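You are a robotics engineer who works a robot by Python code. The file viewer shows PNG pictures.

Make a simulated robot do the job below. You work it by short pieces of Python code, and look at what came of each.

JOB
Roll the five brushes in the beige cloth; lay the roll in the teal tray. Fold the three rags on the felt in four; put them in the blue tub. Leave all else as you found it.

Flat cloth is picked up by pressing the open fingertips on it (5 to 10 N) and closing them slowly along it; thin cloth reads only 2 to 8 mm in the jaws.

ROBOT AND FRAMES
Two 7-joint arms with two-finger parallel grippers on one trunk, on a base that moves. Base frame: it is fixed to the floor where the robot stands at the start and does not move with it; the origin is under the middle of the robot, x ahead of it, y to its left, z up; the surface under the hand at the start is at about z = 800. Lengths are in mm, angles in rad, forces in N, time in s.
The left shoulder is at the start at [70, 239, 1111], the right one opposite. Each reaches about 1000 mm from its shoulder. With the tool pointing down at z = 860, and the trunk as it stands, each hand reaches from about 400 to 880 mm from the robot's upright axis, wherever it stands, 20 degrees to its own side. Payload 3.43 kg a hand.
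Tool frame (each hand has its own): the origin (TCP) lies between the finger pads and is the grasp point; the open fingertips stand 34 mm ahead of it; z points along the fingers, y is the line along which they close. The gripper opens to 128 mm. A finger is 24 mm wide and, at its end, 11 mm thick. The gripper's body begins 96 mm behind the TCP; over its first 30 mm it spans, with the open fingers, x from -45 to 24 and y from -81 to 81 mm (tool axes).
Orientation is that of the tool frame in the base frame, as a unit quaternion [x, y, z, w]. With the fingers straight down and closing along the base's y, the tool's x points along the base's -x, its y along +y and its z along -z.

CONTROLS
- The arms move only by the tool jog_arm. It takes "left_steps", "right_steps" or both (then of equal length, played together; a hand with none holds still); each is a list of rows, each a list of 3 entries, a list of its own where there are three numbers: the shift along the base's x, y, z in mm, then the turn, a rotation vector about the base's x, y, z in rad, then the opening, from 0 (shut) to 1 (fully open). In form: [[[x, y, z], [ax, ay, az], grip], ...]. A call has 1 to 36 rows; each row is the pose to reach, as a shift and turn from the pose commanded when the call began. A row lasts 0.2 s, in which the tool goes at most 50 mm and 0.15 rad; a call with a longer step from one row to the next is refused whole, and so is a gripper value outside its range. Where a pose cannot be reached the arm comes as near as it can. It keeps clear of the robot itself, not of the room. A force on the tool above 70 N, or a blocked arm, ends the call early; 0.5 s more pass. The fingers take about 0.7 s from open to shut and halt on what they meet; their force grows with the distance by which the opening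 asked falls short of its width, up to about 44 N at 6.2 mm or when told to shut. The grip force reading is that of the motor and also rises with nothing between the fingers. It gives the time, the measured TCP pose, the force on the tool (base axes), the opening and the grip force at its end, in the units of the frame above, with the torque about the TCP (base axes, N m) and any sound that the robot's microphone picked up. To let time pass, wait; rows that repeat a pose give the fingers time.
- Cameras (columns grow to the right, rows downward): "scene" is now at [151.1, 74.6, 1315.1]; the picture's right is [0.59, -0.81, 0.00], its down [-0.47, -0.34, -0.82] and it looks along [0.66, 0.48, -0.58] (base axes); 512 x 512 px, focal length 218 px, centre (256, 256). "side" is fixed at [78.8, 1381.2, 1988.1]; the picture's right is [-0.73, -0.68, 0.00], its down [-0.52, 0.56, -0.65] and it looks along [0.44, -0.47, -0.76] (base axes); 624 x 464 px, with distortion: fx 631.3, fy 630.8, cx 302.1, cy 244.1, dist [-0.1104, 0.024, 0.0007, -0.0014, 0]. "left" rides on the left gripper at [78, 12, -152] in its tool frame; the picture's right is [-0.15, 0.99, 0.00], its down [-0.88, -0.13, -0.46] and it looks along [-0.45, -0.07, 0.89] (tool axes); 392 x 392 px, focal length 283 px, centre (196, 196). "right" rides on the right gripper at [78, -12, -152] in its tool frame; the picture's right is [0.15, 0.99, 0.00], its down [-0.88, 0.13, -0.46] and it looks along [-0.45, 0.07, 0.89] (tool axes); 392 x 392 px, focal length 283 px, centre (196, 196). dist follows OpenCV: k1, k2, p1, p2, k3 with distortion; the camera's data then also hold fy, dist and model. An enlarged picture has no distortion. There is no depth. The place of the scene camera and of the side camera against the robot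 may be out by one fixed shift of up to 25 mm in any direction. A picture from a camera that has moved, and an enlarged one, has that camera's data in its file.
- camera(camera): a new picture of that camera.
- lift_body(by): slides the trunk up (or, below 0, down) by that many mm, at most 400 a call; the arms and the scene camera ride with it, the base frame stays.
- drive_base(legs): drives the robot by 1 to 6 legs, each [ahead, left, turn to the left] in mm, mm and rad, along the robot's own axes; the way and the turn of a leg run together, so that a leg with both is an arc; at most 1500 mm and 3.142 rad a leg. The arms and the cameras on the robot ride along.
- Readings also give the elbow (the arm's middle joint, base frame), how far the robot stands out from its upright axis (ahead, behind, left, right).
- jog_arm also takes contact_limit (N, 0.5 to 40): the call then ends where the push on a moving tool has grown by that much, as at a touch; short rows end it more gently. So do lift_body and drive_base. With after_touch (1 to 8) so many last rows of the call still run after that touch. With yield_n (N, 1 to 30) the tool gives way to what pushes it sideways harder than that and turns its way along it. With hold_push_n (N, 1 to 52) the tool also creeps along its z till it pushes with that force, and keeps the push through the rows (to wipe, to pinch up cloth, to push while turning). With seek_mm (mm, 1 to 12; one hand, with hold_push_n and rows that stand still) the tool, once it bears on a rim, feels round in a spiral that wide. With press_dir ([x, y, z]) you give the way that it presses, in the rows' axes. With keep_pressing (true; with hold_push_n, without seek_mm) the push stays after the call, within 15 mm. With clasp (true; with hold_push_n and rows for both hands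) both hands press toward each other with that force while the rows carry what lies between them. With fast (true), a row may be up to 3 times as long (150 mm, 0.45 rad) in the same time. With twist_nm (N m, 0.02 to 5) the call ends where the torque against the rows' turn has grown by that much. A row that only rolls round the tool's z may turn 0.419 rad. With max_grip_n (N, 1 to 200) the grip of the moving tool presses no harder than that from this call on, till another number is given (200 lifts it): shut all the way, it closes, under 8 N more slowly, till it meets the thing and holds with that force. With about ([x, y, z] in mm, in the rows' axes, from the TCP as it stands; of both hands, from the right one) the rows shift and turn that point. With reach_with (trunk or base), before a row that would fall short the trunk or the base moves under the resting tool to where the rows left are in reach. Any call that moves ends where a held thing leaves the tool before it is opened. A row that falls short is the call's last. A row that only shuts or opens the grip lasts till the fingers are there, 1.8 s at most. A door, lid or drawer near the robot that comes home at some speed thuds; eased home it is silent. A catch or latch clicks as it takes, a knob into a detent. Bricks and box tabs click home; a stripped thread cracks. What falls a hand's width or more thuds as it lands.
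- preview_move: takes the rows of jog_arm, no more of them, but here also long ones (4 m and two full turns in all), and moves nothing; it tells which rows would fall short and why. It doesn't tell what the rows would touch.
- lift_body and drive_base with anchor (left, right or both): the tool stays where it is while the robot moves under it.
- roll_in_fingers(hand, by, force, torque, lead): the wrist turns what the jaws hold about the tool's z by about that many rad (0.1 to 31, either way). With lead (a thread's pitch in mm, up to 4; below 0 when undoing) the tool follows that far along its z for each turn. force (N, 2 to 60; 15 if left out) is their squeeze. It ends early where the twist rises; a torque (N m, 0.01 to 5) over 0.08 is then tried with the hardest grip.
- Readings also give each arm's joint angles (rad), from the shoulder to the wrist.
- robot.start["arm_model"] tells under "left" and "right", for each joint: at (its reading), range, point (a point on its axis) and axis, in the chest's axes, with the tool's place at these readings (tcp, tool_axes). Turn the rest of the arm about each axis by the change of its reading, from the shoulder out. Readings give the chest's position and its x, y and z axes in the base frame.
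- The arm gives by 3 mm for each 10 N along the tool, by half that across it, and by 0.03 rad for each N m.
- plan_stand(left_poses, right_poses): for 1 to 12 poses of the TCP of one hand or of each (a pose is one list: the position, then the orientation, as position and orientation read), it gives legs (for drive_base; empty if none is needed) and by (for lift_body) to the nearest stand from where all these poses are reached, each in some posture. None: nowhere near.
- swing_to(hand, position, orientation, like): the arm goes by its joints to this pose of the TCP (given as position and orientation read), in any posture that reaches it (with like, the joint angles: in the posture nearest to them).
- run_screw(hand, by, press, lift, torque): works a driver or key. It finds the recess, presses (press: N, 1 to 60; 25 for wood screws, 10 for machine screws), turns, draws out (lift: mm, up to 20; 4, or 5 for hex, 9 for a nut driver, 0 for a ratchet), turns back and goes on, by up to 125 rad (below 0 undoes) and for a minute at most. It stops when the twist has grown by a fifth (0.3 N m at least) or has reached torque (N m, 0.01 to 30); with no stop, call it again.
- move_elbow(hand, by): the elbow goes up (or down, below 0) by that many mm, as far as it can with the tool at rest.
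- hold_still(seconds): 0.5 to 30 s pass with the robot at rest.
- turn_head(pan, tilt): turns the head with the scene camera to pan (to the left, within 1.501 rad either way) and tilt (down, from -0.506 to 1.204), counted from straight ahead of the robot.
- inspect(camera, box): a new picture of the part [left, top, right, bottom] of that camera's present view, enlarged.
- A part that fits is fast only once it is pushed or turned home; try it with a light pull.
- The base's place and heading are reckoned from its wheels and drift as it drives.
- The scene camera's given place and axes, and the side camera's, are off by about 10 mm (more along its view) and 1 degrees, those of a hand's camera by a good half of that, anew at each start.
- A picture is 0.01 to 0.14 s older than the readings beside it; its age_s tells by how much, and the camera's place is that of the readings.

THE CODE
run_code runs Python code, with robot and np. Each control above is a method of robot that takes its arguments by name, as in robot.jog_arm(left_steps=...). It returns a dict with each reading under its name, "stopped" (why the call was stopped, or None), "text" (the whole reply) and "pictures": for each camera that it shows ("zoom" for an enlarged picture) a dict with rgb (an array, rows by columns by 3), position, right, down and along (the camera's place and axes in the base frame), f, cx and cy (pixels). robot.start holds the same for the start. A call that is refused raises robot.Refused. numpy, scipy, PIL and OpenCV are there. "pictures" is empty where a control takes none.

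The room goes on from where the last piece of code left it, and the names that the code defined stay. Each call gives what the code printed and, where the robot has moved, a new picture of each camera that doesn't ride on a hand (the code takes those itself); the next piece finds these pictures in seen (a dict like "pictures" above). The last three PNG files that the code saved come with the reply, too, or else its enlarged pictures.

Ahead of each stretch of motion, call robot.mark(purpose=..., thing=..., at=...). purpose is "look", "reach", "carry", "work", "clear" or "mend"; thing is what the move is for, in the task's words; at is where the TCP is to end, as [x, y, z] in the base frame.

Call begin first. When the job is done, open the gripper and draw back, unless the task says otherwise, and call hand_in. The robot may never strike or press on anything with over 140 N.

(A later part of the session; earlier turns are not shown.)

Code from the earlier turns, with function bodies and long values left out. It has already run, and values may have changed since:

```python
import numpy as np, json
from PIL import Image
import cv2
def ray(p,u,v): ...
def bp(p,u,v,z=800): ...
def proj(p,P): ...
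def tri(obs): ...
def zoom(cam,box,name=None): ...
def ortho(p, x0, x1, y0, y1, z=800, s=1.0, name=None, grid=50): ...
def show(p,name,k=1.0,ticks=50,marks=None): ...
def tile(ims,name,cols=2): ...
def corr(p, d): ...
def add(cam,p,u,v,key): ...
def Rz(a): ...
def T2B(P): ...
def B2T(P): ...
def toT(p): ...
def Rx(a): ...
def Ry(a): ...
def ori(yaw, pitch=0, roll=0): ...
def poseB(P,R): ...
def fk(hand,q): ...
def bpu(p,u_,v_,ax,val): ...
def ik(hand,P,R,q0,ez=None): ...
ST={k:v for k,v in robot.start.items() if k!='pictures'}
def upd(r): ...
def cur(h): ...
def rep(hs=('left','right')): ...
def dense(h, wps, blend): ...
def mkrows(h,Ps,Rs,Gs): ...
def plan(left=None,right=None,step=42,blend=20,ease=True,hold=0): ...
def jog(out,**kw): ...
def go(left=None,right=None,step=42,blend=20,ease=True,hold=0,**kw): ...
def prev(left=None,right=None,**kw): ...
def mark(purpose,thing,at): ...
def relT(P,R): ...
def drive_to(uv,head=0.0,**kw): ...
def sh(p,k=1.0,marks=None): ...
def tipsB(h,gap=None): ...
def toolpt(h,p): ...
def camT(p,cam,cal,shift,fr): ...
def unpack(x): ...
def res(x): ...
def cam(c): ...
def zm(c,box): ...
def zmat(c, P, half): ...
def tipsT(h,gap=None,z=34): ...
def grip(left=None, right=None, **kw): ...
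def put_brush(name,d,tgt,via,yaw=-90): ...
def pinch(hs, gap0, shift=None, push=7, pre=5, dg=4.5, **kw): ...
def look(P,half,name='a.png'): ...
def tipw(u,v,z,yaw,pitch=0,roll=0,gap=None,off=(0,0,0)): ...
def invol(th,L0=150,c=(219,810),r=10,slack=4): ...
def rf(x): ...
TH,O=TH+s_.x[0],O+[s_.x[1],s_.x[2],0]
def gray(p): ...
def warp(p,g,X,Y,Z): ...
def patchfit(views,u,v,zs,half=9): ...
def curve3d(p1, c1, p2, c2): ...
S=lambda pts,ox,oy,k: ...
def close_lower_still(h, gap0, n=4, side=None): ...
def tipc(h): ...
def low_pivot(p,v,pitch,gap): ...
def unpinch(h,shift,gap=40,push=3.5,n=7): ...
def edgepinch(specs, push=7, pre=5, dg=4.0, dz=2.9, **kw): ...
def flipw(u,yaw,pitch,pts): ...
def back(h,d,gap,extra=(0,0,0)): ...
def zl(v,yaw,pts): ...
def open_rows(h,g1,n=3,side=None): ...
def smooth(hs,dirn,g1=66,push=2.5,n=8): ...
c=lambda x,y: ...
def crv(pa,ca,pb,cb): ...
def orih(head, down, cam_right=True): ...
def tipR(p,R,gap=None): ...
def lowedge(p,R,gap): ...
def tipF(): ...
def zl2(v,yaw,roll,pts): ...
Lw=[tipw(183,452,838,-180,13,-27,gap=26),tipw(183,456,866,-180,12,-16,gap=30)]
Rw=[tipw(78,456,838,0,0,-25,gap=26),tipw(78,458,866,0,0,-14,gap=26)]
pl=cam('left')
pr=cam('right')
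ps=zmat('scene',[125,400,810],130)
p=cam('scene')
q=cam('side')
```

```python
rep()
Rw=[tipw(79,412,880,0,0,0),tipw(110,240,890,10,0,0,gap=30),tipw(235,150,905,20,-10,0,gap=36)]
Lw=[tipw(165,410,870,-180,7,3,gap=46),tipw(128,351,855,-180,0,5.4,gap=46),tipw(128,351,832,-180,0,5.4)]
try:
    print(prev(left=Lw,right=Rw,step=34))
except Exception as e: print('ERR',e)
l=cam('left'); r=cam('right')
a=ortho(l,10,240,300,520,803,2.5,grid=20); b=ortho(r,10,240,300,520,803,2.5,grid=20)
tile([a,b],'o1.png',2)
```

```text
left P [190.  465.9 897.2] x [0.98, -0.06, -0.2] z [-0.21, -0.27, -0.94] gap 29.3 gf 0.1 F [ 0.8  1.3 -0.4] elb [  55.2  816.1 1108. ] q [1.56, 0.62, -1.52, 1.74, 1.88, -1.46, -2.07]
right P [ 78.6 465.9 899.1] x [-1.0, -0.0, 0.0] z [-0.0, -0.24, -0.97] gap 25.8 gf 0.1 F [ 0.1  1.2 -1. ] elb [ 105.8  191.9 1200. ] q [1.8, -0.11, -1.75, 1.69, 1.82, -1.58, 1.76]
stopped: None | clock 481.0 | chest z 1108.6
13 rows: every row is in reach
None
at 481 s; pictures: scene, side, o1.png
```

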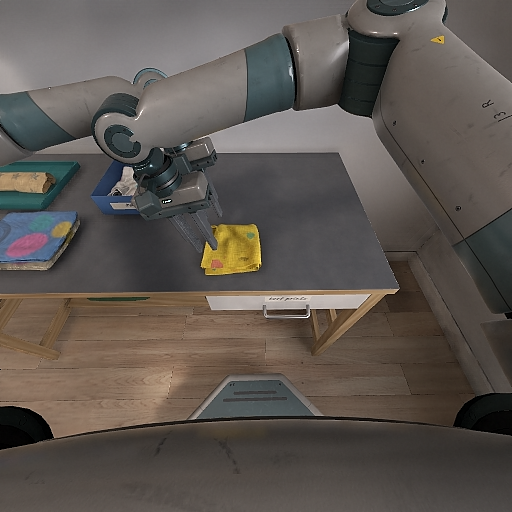

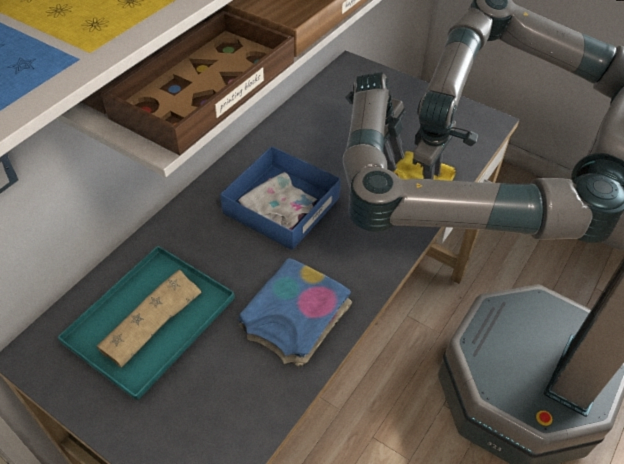

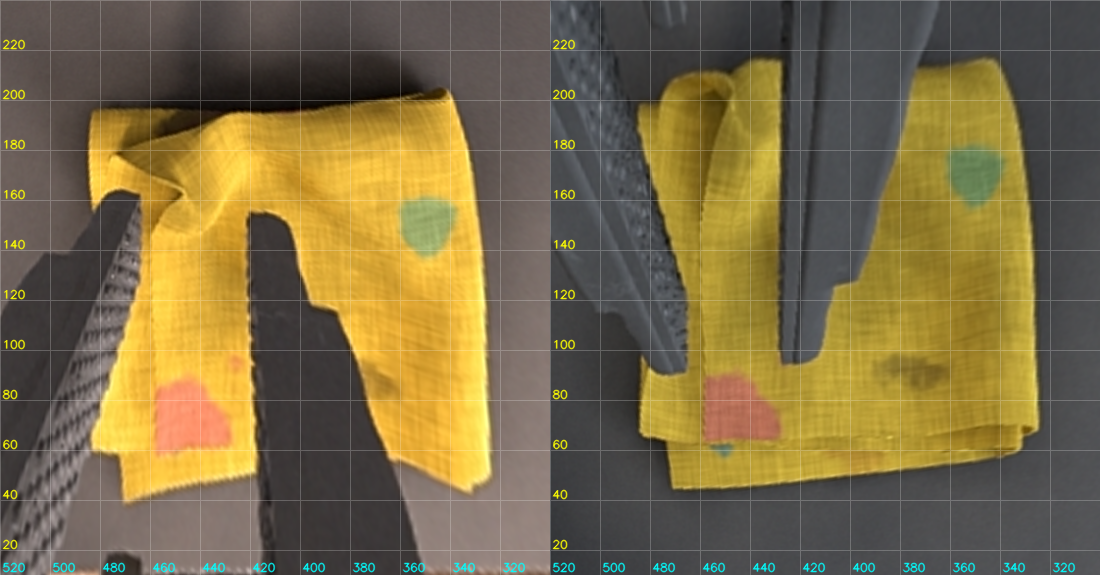

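```python
mark('reach','yellow rag, folded',(128,348,840))
go(left=Lw,right=Rw,step=34)
rep()
l=cam('left')
a=ortho(l,50,210,290,450,803,4,grid=10); b=ortho(l,50,210,290,450,832,4,grid=10)
tile([a,b,l['rgb']],'o1.png',3)
print(tipsT('left'))
```

```text
left P [127.9 347.7 866.7] x [1.0, 0.0, 0.0] z [0.0, 0.1, -1.0] gap 47.1 gf 0.1 F [ 0.9 -0.2  0.3] elb [ 113.1  660.8 1146. ] q [1.67, 0.24, -1.7, 1.89, 1.63, -1.54, -1.5]
right P [228.7 150.4 939.1] x [-0.93, -0.34, -0.16] z [0.17, -0.0, -0.99] gap 35.7 gf 0.0 F [-0.5  0.6  0.1] elb [  28.1 -149.  1186. ] q [1.81, 0.73, -1.72, 1.93, 1.58, -1.46, 0.86]
stopped: None | clock 484.9 | chest z 1108.5
[[139.8 374.5 835.1]
 [115.8 374.4 835.1]
 [140.  327.6 830.6]
 [116.  327.5 830.6]]
at 485 s; pictures: scene, side, o1.png
```

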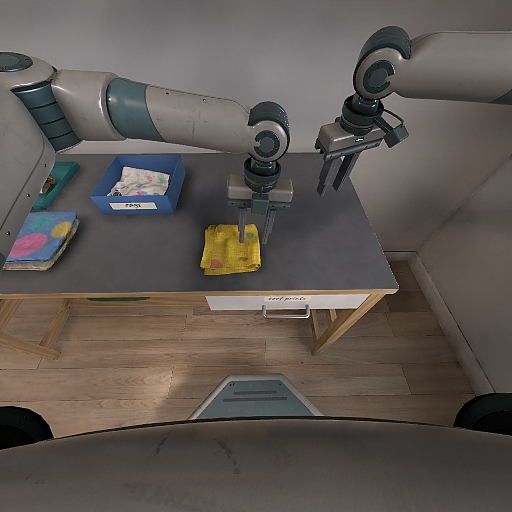

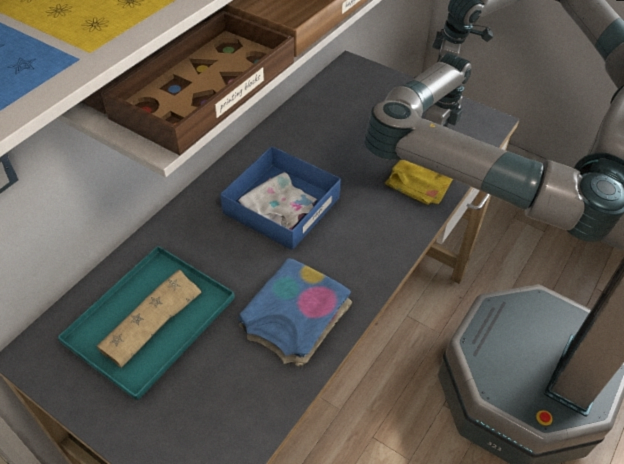

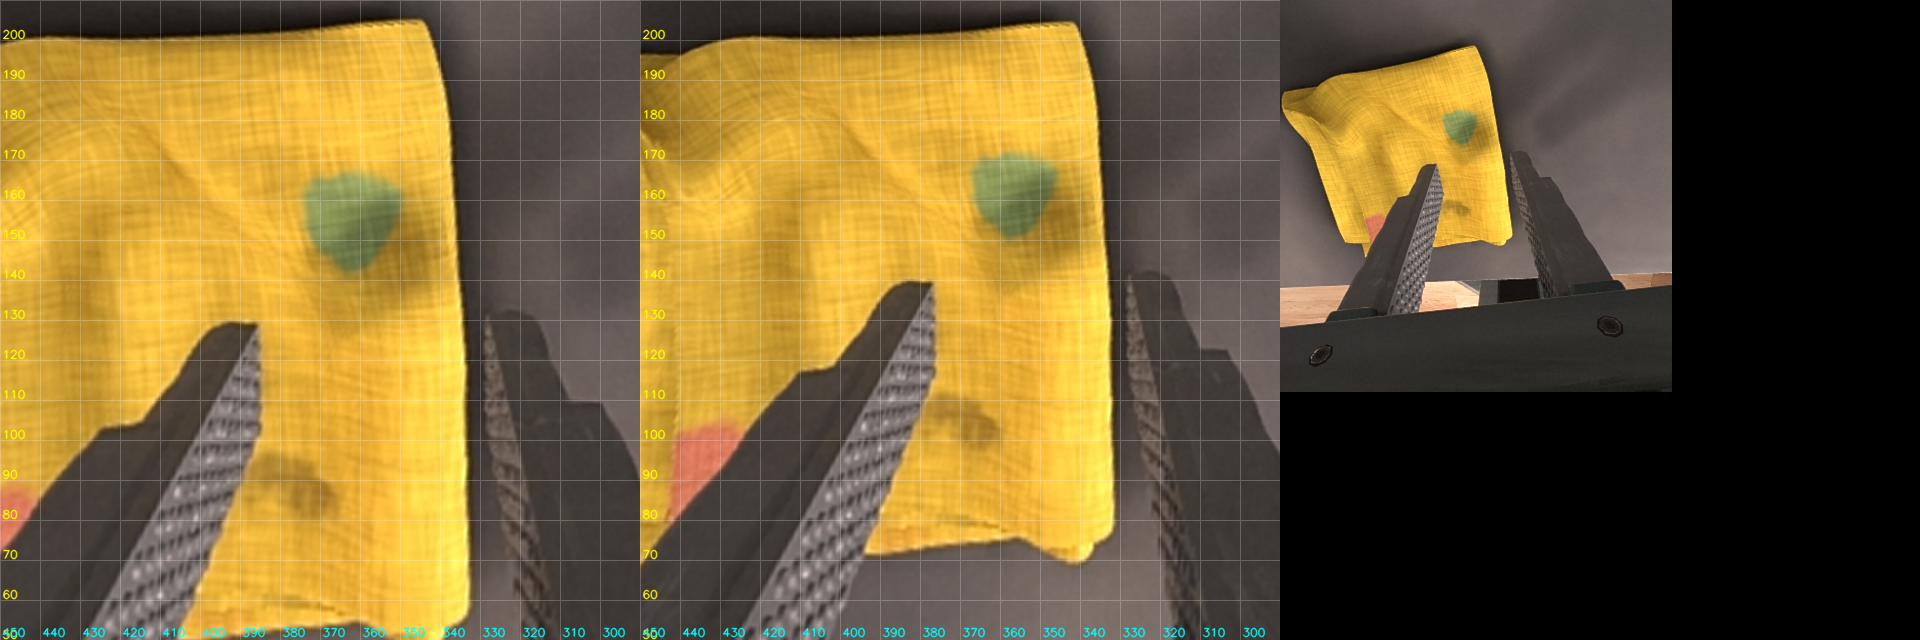

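```python
mark('reach','yellow rag, folded',(128,365,836))
go(left=[tipw(128,352.5,808,-180,0,5.4,gap=46)],step=12)
rep(('left',))
edgepinch({'left':(-1,46)},push=7,pre=4,dz=5.5,max_grip_n=200)
rep(('left',)); print(tipsT('left'))
l=cam('left')
z=zmat('scene',(125,400,810),130)
tile([cv2.resize(l['rgb'],None,fx=1.6,fy=1.6,interpolation=cv2.INTER_CUBIC),z['rgb']],'o1.png',2)
```

```text
left P [128.3 349.3 842. ] x [1.0, -0.01, -0.0] z [-0.0, 0.1, -1.0] gap 47.1 gf 0.1 F [1.4 0.5 0.2] elb [ 114.2  661.7 1130. ] q [1.63, 0.24, -1.72, 1.89, 1.59, -1.52, -1.51]
stopped: None | clock 486.2 | chest z 1108.5
left P [129.3 358.5 836.7] x [1.0, -0.0, -0.0] z [-0.0, 0.42, -0.91] gap 4.2 gf 44.3 F [ 3.1 -4.5  7.2] elb [ 119.5  587.9 1140. ] q [1.66, 0.06, -1.83, 1.74, 1.65, -1.74, -1.49]
stopped: None | clock 490.3 | chest z 1108.5
[[141.3 374.7 806.7]
 [117.3 374.7 806.7]
 [141.3 370.9 804.9]
 [117.3 370.9 805. ]]
at 490 s; pictures: scene, side, o1.png
```

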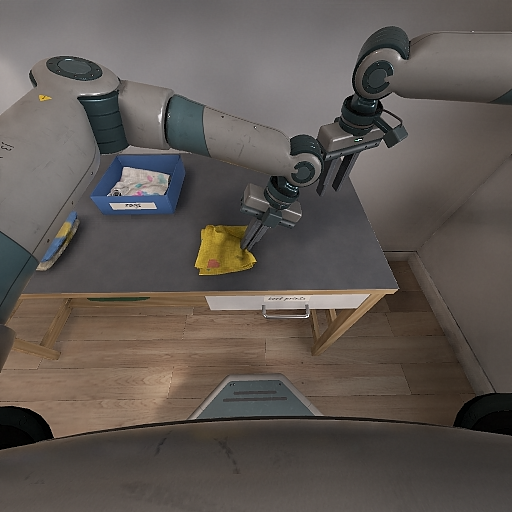

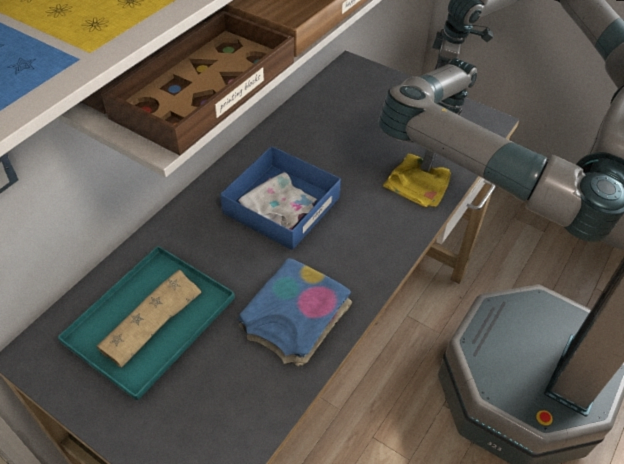

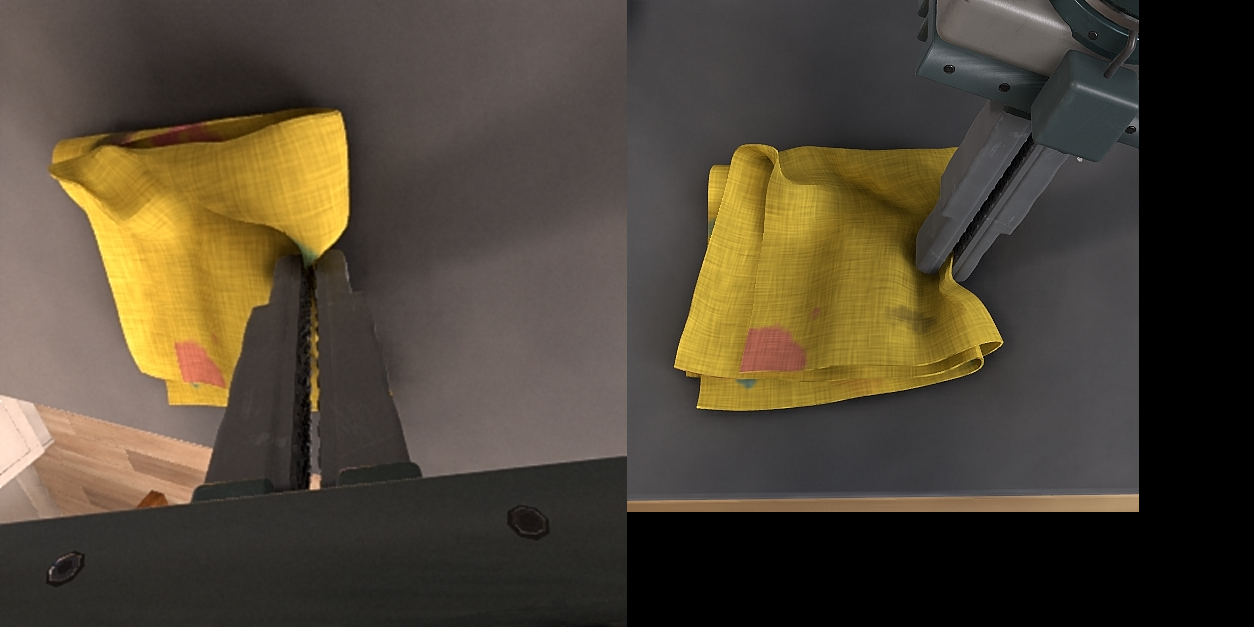

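```python
z1=zmat('scene',(115,370,810),55)
z2=zmat('left',(140,372,810),45)
z3=zmat('right',(128,380,810),110)
z4=zmat('side',(128,420,810),120)
tile([cv2.resize(z['rgb'],(600,600),interpolation=cv2.INTER_CUBIC) for z in (z1,z2,z3,z4)],'o1.png',2)
```

```text
at 490 s; pictures: o1.png
```

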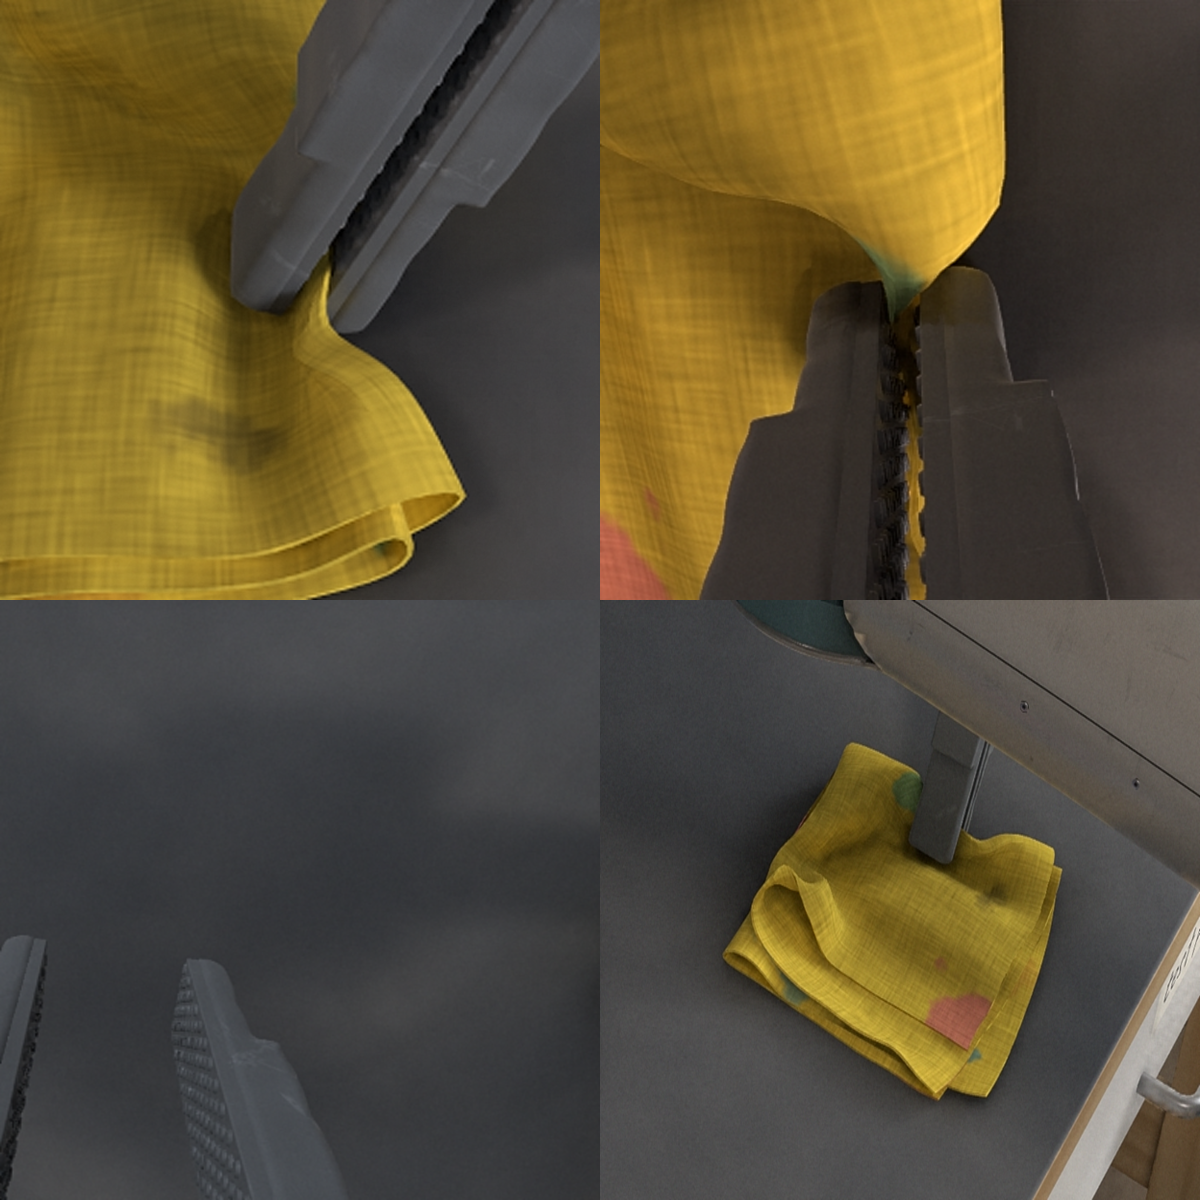

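```python
mark('carry','yellow rag, folded',(131,388,895))
go(left=[tipw(129,382,835,-180,0,18,gap=0),tipw(131,394,862,-180,0,13)],step=20)
rep(('left',))
z1=zmat('scene',(125,410,830),120)
z2=cam('left')
z4=zmat('side',(128,420,825),120)
tile([cv2.resize(z['rgb'],(600,600),interpolation=cv2.INTER_CUBIC) for z in (z1,z2,z4)],'o1.png',3)
```

```text
left P [130.4 387.5 892.7] x [1.0, -0.0, 0.0] z [0.0, 0.23, -0.97] gap 3.4 gf 43.7 F [ 1.2  0.1 -1.1] elb [ 108.4  669.7 1167. ] q [1.72, 0.26, -1.7, 1.9, 1.68, -1.67, -1.52]
stopped: None | clock 491.9 | chest z 1108.5
at 492 s; pictures: scene, side, o1.png
```

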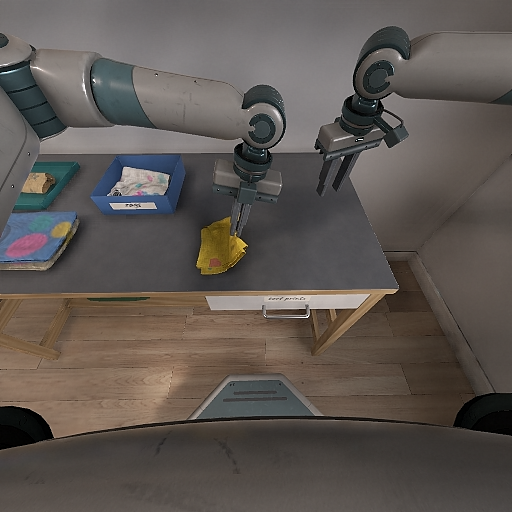

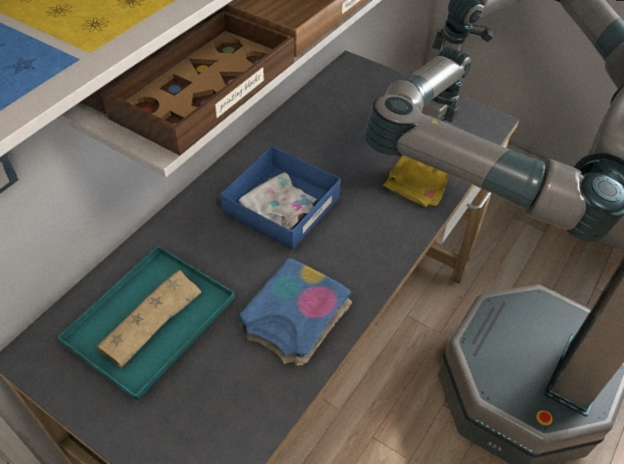

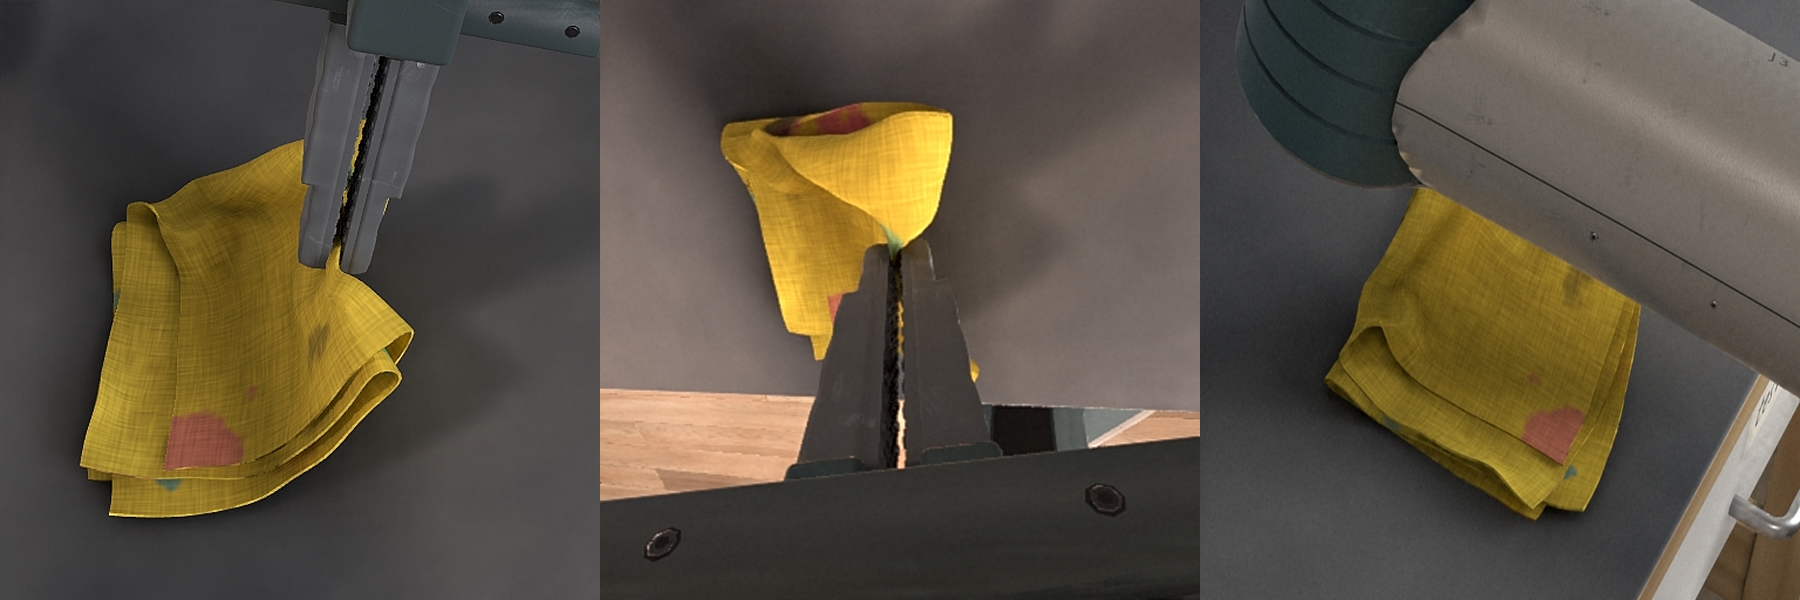

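```python
mark('mend','yellow rag, folded: only the outer ply was caught',(129,386,841))
go(left=[tipw(130,383,836,-180,0,11,gap=0),tipw(129,374,810,-180,0,5.5)],step=18,contact_limit=6)
rep(('left',)); print(tipsT('left'), ST.get('left_contact_torque', None))
z1=zmat('scene',(125,420,810),120)
z2=cam('left')
z4=zmat('side',(128,420,810),120)
tile([cv2.resize(z['rgb'],(600,600),interpolation=cv2.INTER_CUBIC) for z in (z1,z2,z4)],'o1.png',3)
print([k for k in ST])
```

```text
STOP: stopped in row 5 (left hand): the force on the tool changed by as much as was asked; the commanded pose now lies on the row's line, as far along as the tool got
left P [129.5 372.  847.4] x [1.0, 0.0, -0.0] z [-0.0, 0.1, -0.99] gap 3.4 gf 44.6 F [1.1 0.6 2.3] elb [ 109.7  683.7 1130. ] q [1.64, 0.29, -1.71, 1.92, 1.6, -1.53, -1.52]
stopped: stopped in row 5 (left hand): the force on the tool changed by as much as was asked; the commanded pose now lies on the row's line, as far along as the tool got | clock 494.8 | chest z 1104.2
[[141.3 377.2 813.7]
 [117.3 377.1 813.8]
 [141.3 373.8 813.4]
 [117.3 373.7 813.4]] None
['stopped', 'text', 'clock', 'left_position', 'left_orientation', 'left_contact_force', 'left_torque', 'left_finger_gap', 'left_gripper_force', 'left_joint angles', 'left_elbow', 'right_position', 'right_orientation', 'right_contact_force', 'right_torque', 'right_finger_gap', 'right_gripper_force', 'right_joint angles', 'right_elbow', 'trunk travel left (down, up)', 'robot x, y, heading', 'stands out', 'chest position', 'chest axes', 'head pan, tilt', 'arm_model', "left joints allow a turn about the tool's z of", "right joints allow a turn about the tool's z of", 'left_mean force', 'right_mean force', 'stopped in row 3 (left hand)', 'stopped in row 1 (left hand)', 'right hand out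 of reach, approached as far as the arm can', 'stopped in row 5 (left hand)']
at 495 s; pictures: scene, side, o1.png
```

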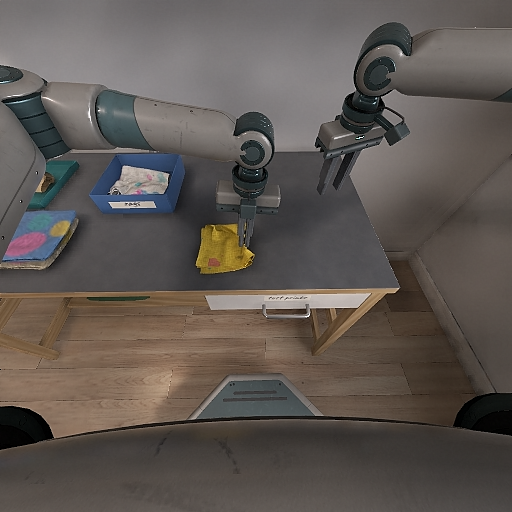

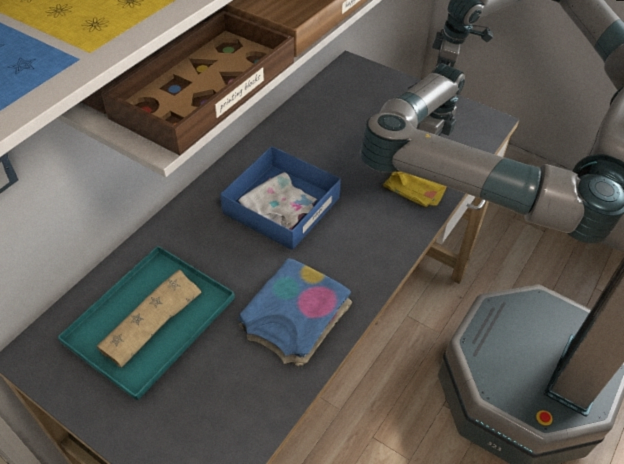

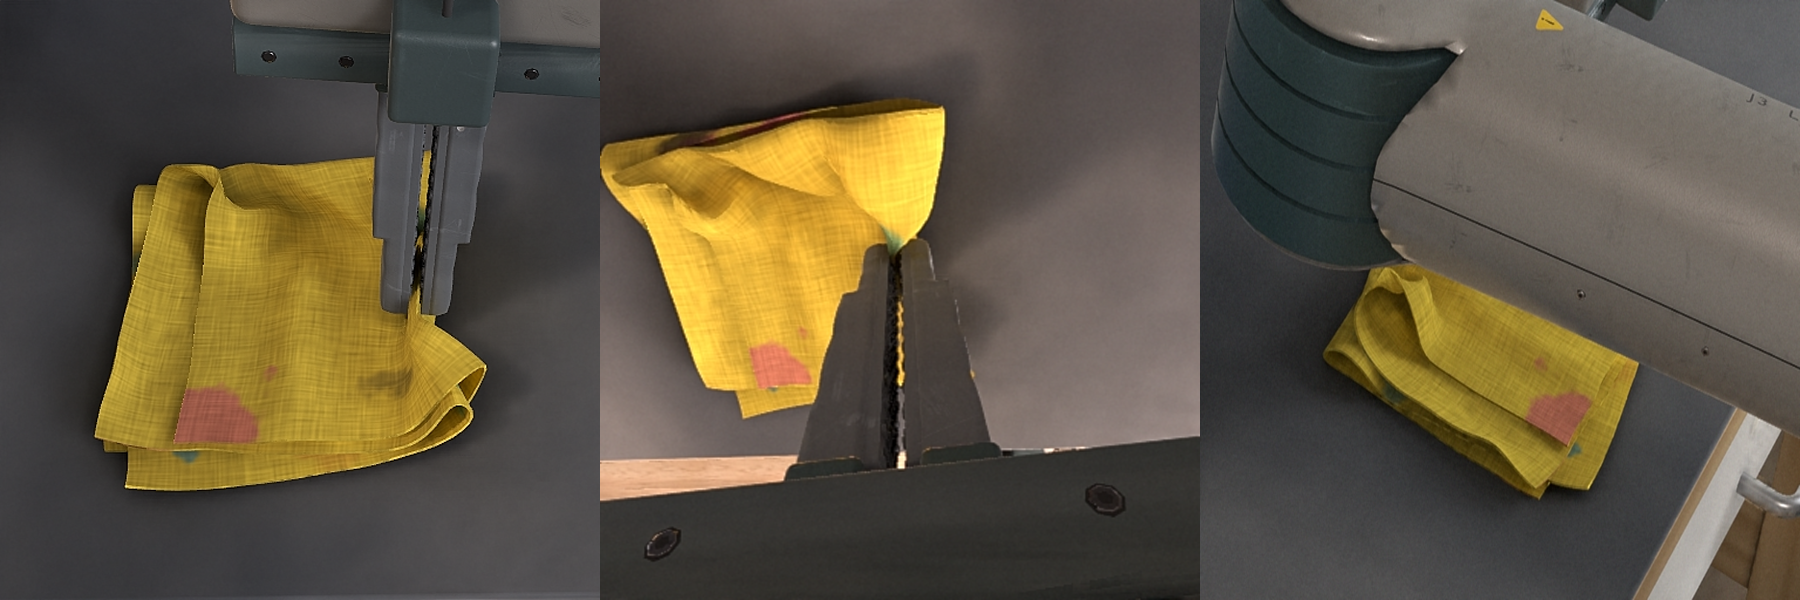

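```python
mark('mend','yellow rag, folded: stroke the top ply out',(129,388,843))
unpinch('left',(0,15,0),gap=34,push=2.5,n=7)
rep(('left',)); print(tipsT('left'), np.array(ST['left_torque'])@Rz(TH))
z1=zmat('scene',(125,420,810),120)
z2=cam('left')
z4=zmat('side',(128,420,810),120)
tile([cv2.resize(z['rgb'],(600,600),interpolation=cv2.INTER_CUBIC) for z in (z1,z2,z4)],'o1.png',3)
```

```text
left P [129.1 386.9 842.3] x [1.0, 0.0, -0.0] z [-0.0, 0.11, -0.99] gap 34.6 gf 0.1 F [0.6 0.1 0.6] elb [ 105.7  696.5 1127. ] q [1.64, 0.32, -1.72, 1.95, 1.58, -1.53, -1.53]
stopped: None | clock 497.4 | chest z 1104.3
[[141.  407.8 810.3]
 [117.  407.7 810.3]
 [141.  373.4 806.6]
 [117.  373.3 806.7]] [-0.   0.1  0. ]
at 497 s; pictures: scene, side, o1.png
```

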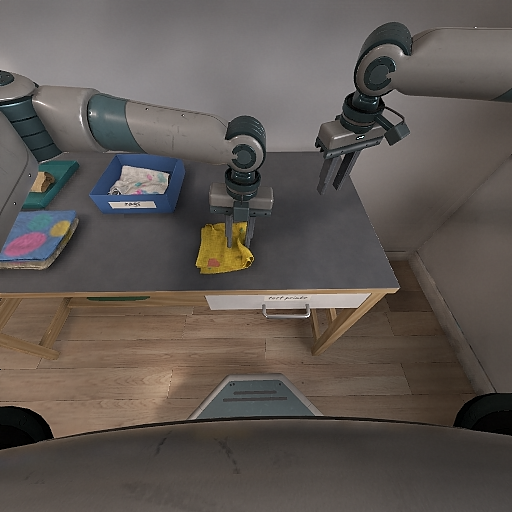

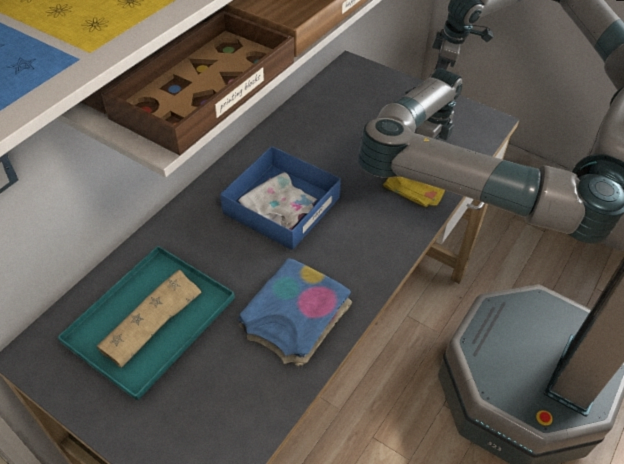

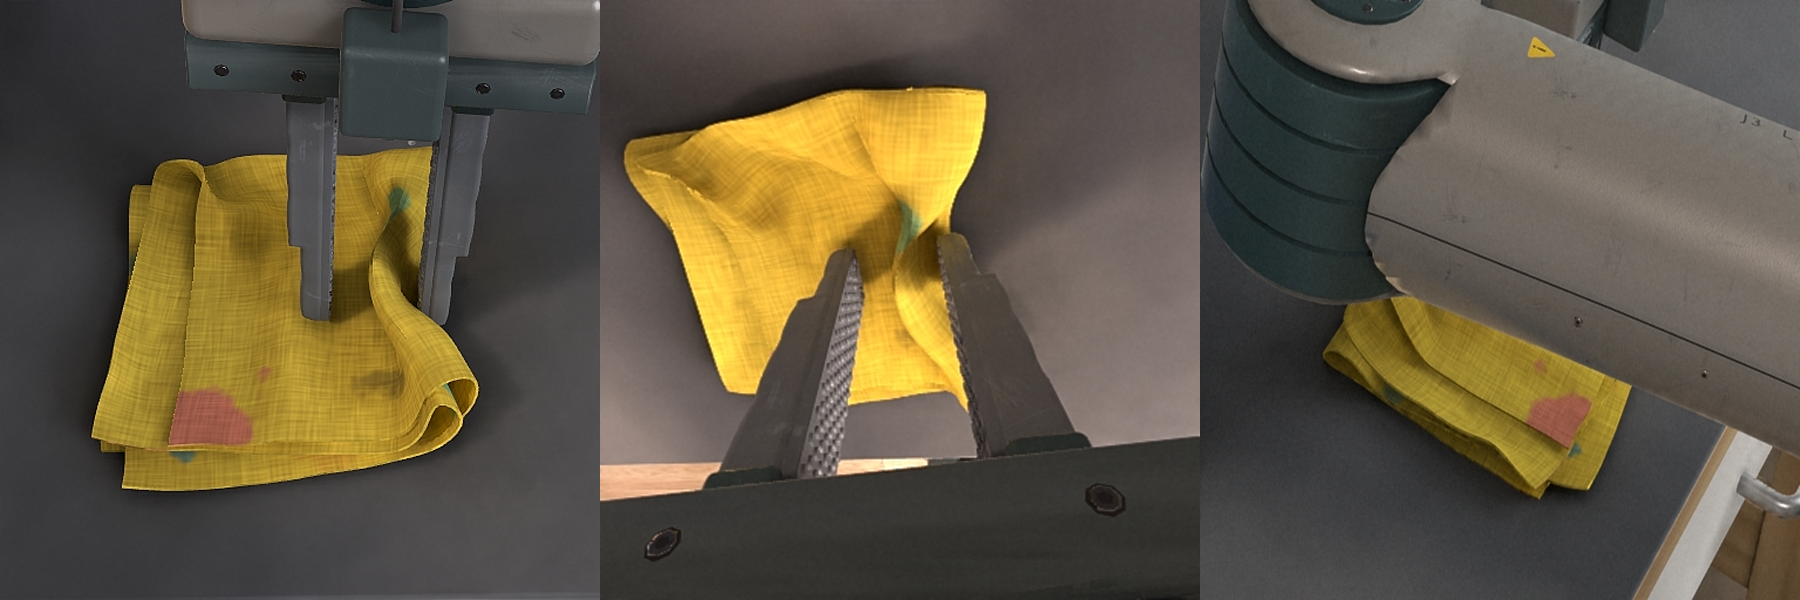

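```python
z1=zmat('scene',(115,375,815),65)
z2=zmat('left',(150,380,815),60)
tile([cv2.resize(z['rgb'],(800,800),interpolation=cv2.INTER_CUBIC) for z in (z1,z2)],'o1.png',2)
r=cam('right')
Image.fromarray(cv2.resize(r['rgb'],None,fx=2,fy=2,interpolation=cv2.INTER_CUBIC)).save('o2.png')
print(ST['text'])
```

```text
clock: 497.4
left_position: [683.7, 260.2, 842.3]
left_orientation: [0.995, 0.081, -0.005, -0.053]
left_contact_force: [0.6, 0.2, 0.6]
left_torque: [-0.06, 0.11, 0.01]
left_finger_gap: 34.6
left_gripper_force: 0.1
left_joint angles: [1.637, 0.323, -1.723, 1.948, 1.583, -1.532, -1.527]
left_elbow: [611.0, 562.0, 1127.0]
right_position: [819.7, 43.2, 938.8]
right_orientation: [-0.249, 0.965, -0.008, 0.086]
right_contact_force: [-0.4, 0.2, 0.0]
right_torque: [0.0, -0.06, -0.02]
right_finger_gap: 35.7
right_gripper_force: 0.2
right_joint angles: [1.819, 0.728, -1.716, 1.929, 1.585, -1.463, 0.859]
right_elbow: [670.0, -285.0, 1184.0]
left joints allow a turn about the tool's z of: [1.396, -4.538]
trunk travel left (down, up): [-585.0, 355.0]
robot x, y, heading: [192.0, 139.9, 0.162]
stands out: [630.0, 300.0, 410.0, 570.0]
chest position: [194.8, 141.4, 1104.3]
chest axes: [[0.9859, 0.1672, -0.0044], [-0.1672, 0.9859, 0.0007], [0.0044, 0.0, 1.0]]
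head pan, tilt: [-0.002, 0.948]
at 497 s; pictures: o1.png, o2.png
```

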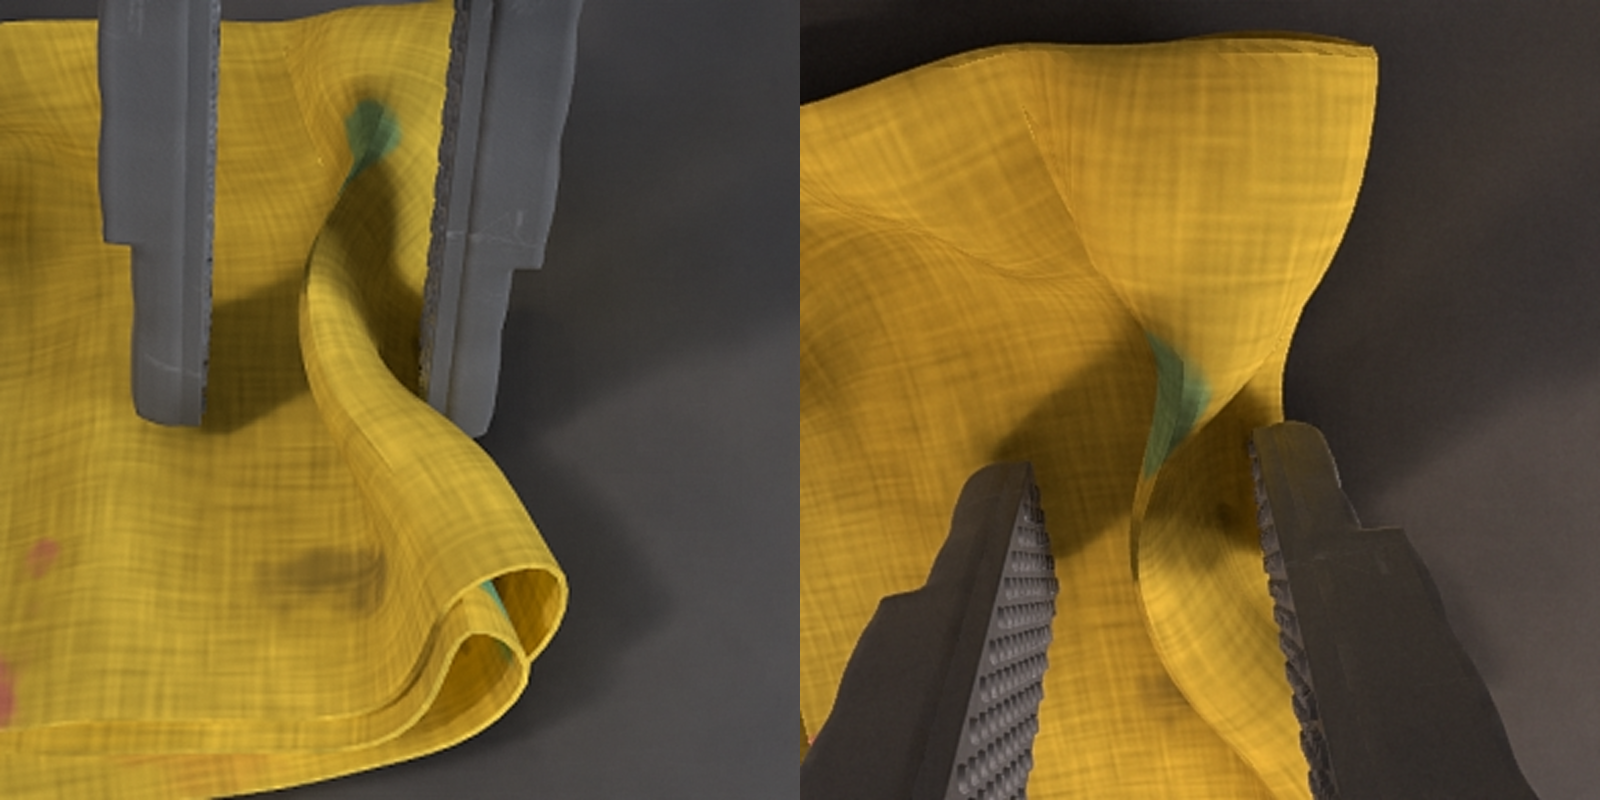

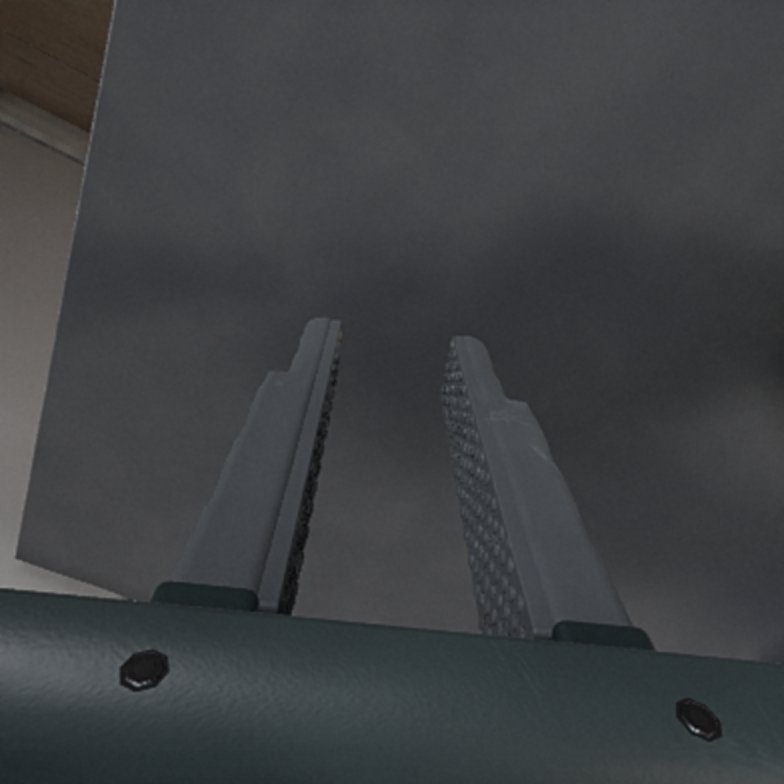

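```python
mark('mend','yellow rag, folded: take the spine deeper',(128,372,849))
go(left=[tipw(129,390.5,817,-180,0,5,gap=34),tipw(128,374,817,-180,0,3,gap=66)],step=9,blend=3,hold=1)
rep(('left',)); print(tipsT('left'))
z1=zmat('scene',(120,400,812),110)
z2=cam('left')
a=ortho(z2,30,220,300,490,808,4,grid=10)
tile([cv2.resize(z1['rgb'],(760,760),interpolation=cv2.INTER_CUBIC),a],'o1.png',2)
```

```text
left P [128.3 372.4 851. ] x [1.0, 0.0, -0.01] z [-0.01, 0.06, -1.0] gap 65.7 gf 0.0 F [ 0.2  0.9 -0.1] elb [ 106.5  695.3 1127. ] q [1.63, 0.32, -1.69, 1.95, 1.59, -1.51, -1.52]
stopped: None | clock 498.8 | chest z 1104.3
[[140.  407.1 818.9]
 [116.  407.  819. ]
 [140.2 341.5 815.1]
 [116.2 341.4 815.3]]
at 499 s; pictures: scene, side, o1.png
```

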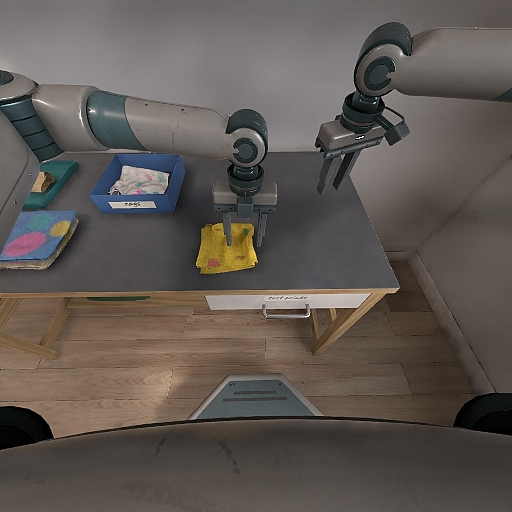

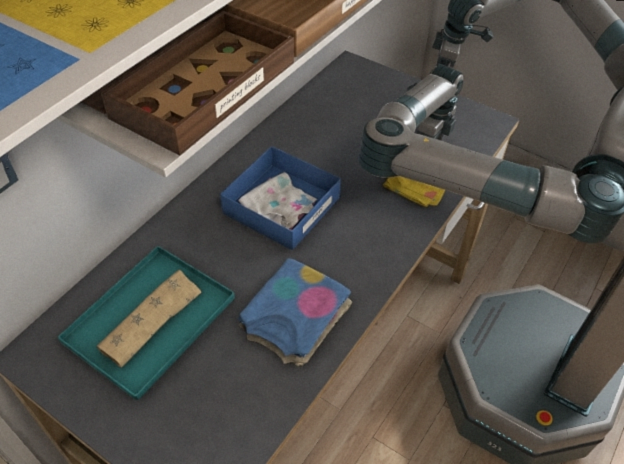

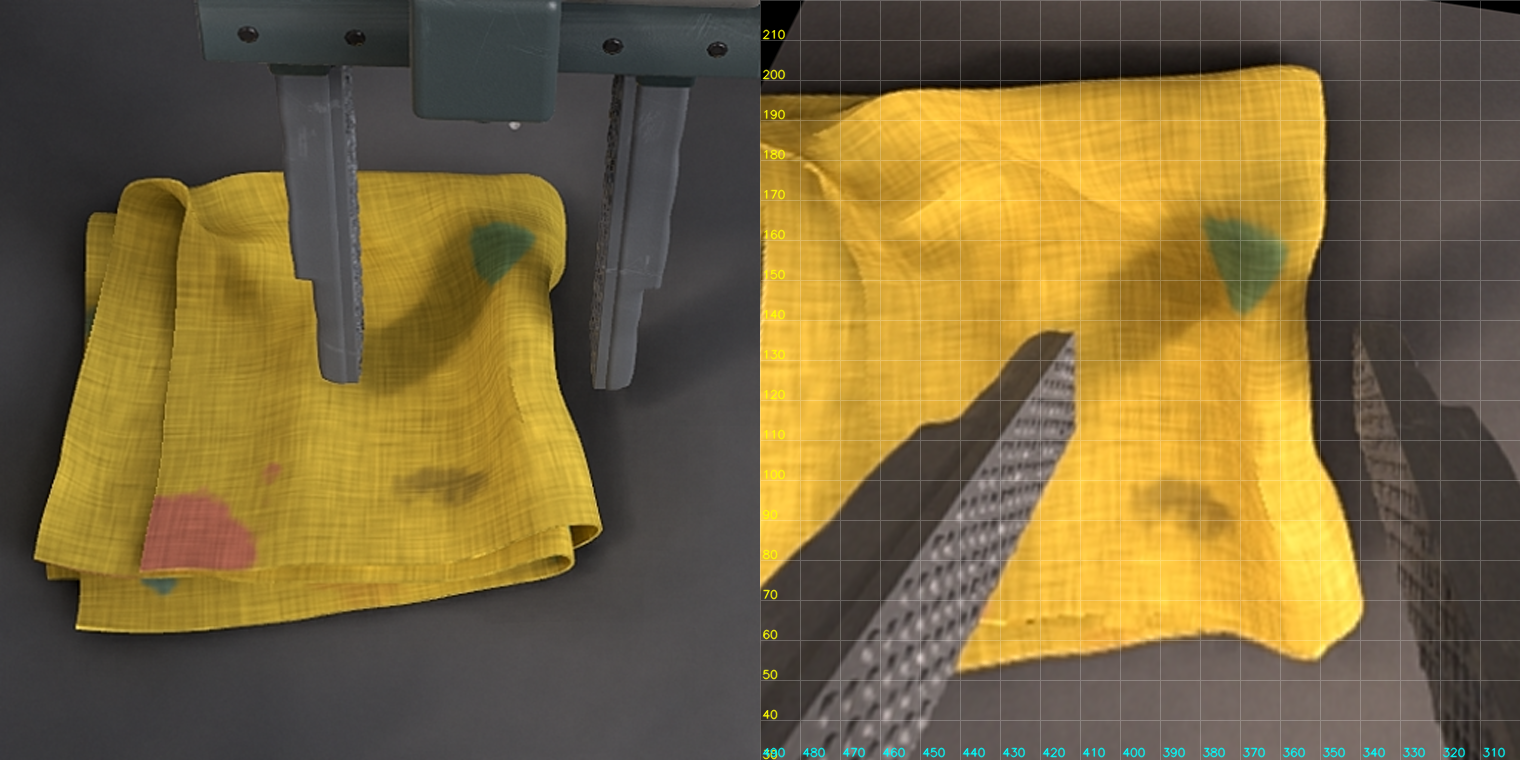

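```python
mark('mend','yellow rag, folded: draw the top ply to its edge',(128,370,840))
go(left=[tipw(128,364,816,-180,0,2.3,gap=44),tipw(128,364,808.5,-180,0,2.3,gap=44)],step=9,blend=4)
smooth(['left'],(0,1,0),g1=58,push=4,n=5)
rep(('left',)); print(tipsT('left'), np.array(ST['left_torque'])@Rz(TH))
z1=zmat('scene',(120,400,812),110)
z2=cam('left')
a=ortho(z2,30,220,320,510,808,4,grid=10)
tile([cv2.resize(z1['rgb'],(760,760),interpolation=cv2.INTER_CUBIC),a],'o1.png',2)
```

```text
left P [127.9 368.9 836.3] x [1.0, -0.0, 0.01] z [0.01, 0.04, -1.0] gap 58.1 gf 0.0 F [ 0.3 -2.5  4.2] elb [ 106.7  696.3 1116. ] q [1.61, 0.32, -1.7, 1.95, 1.55, -1.49, -1.52]
stopped: None | clock 502.2 | chest z 1104.3
[[140.2 399.2 803.6]
 [116.3 399.3 803.4]
 [140.1 341.2 801.3]
 [116.1 341.2 801.1]] [0.1 0.1 0. ]
at 502 s; pictures: scene, side, o1.png
```

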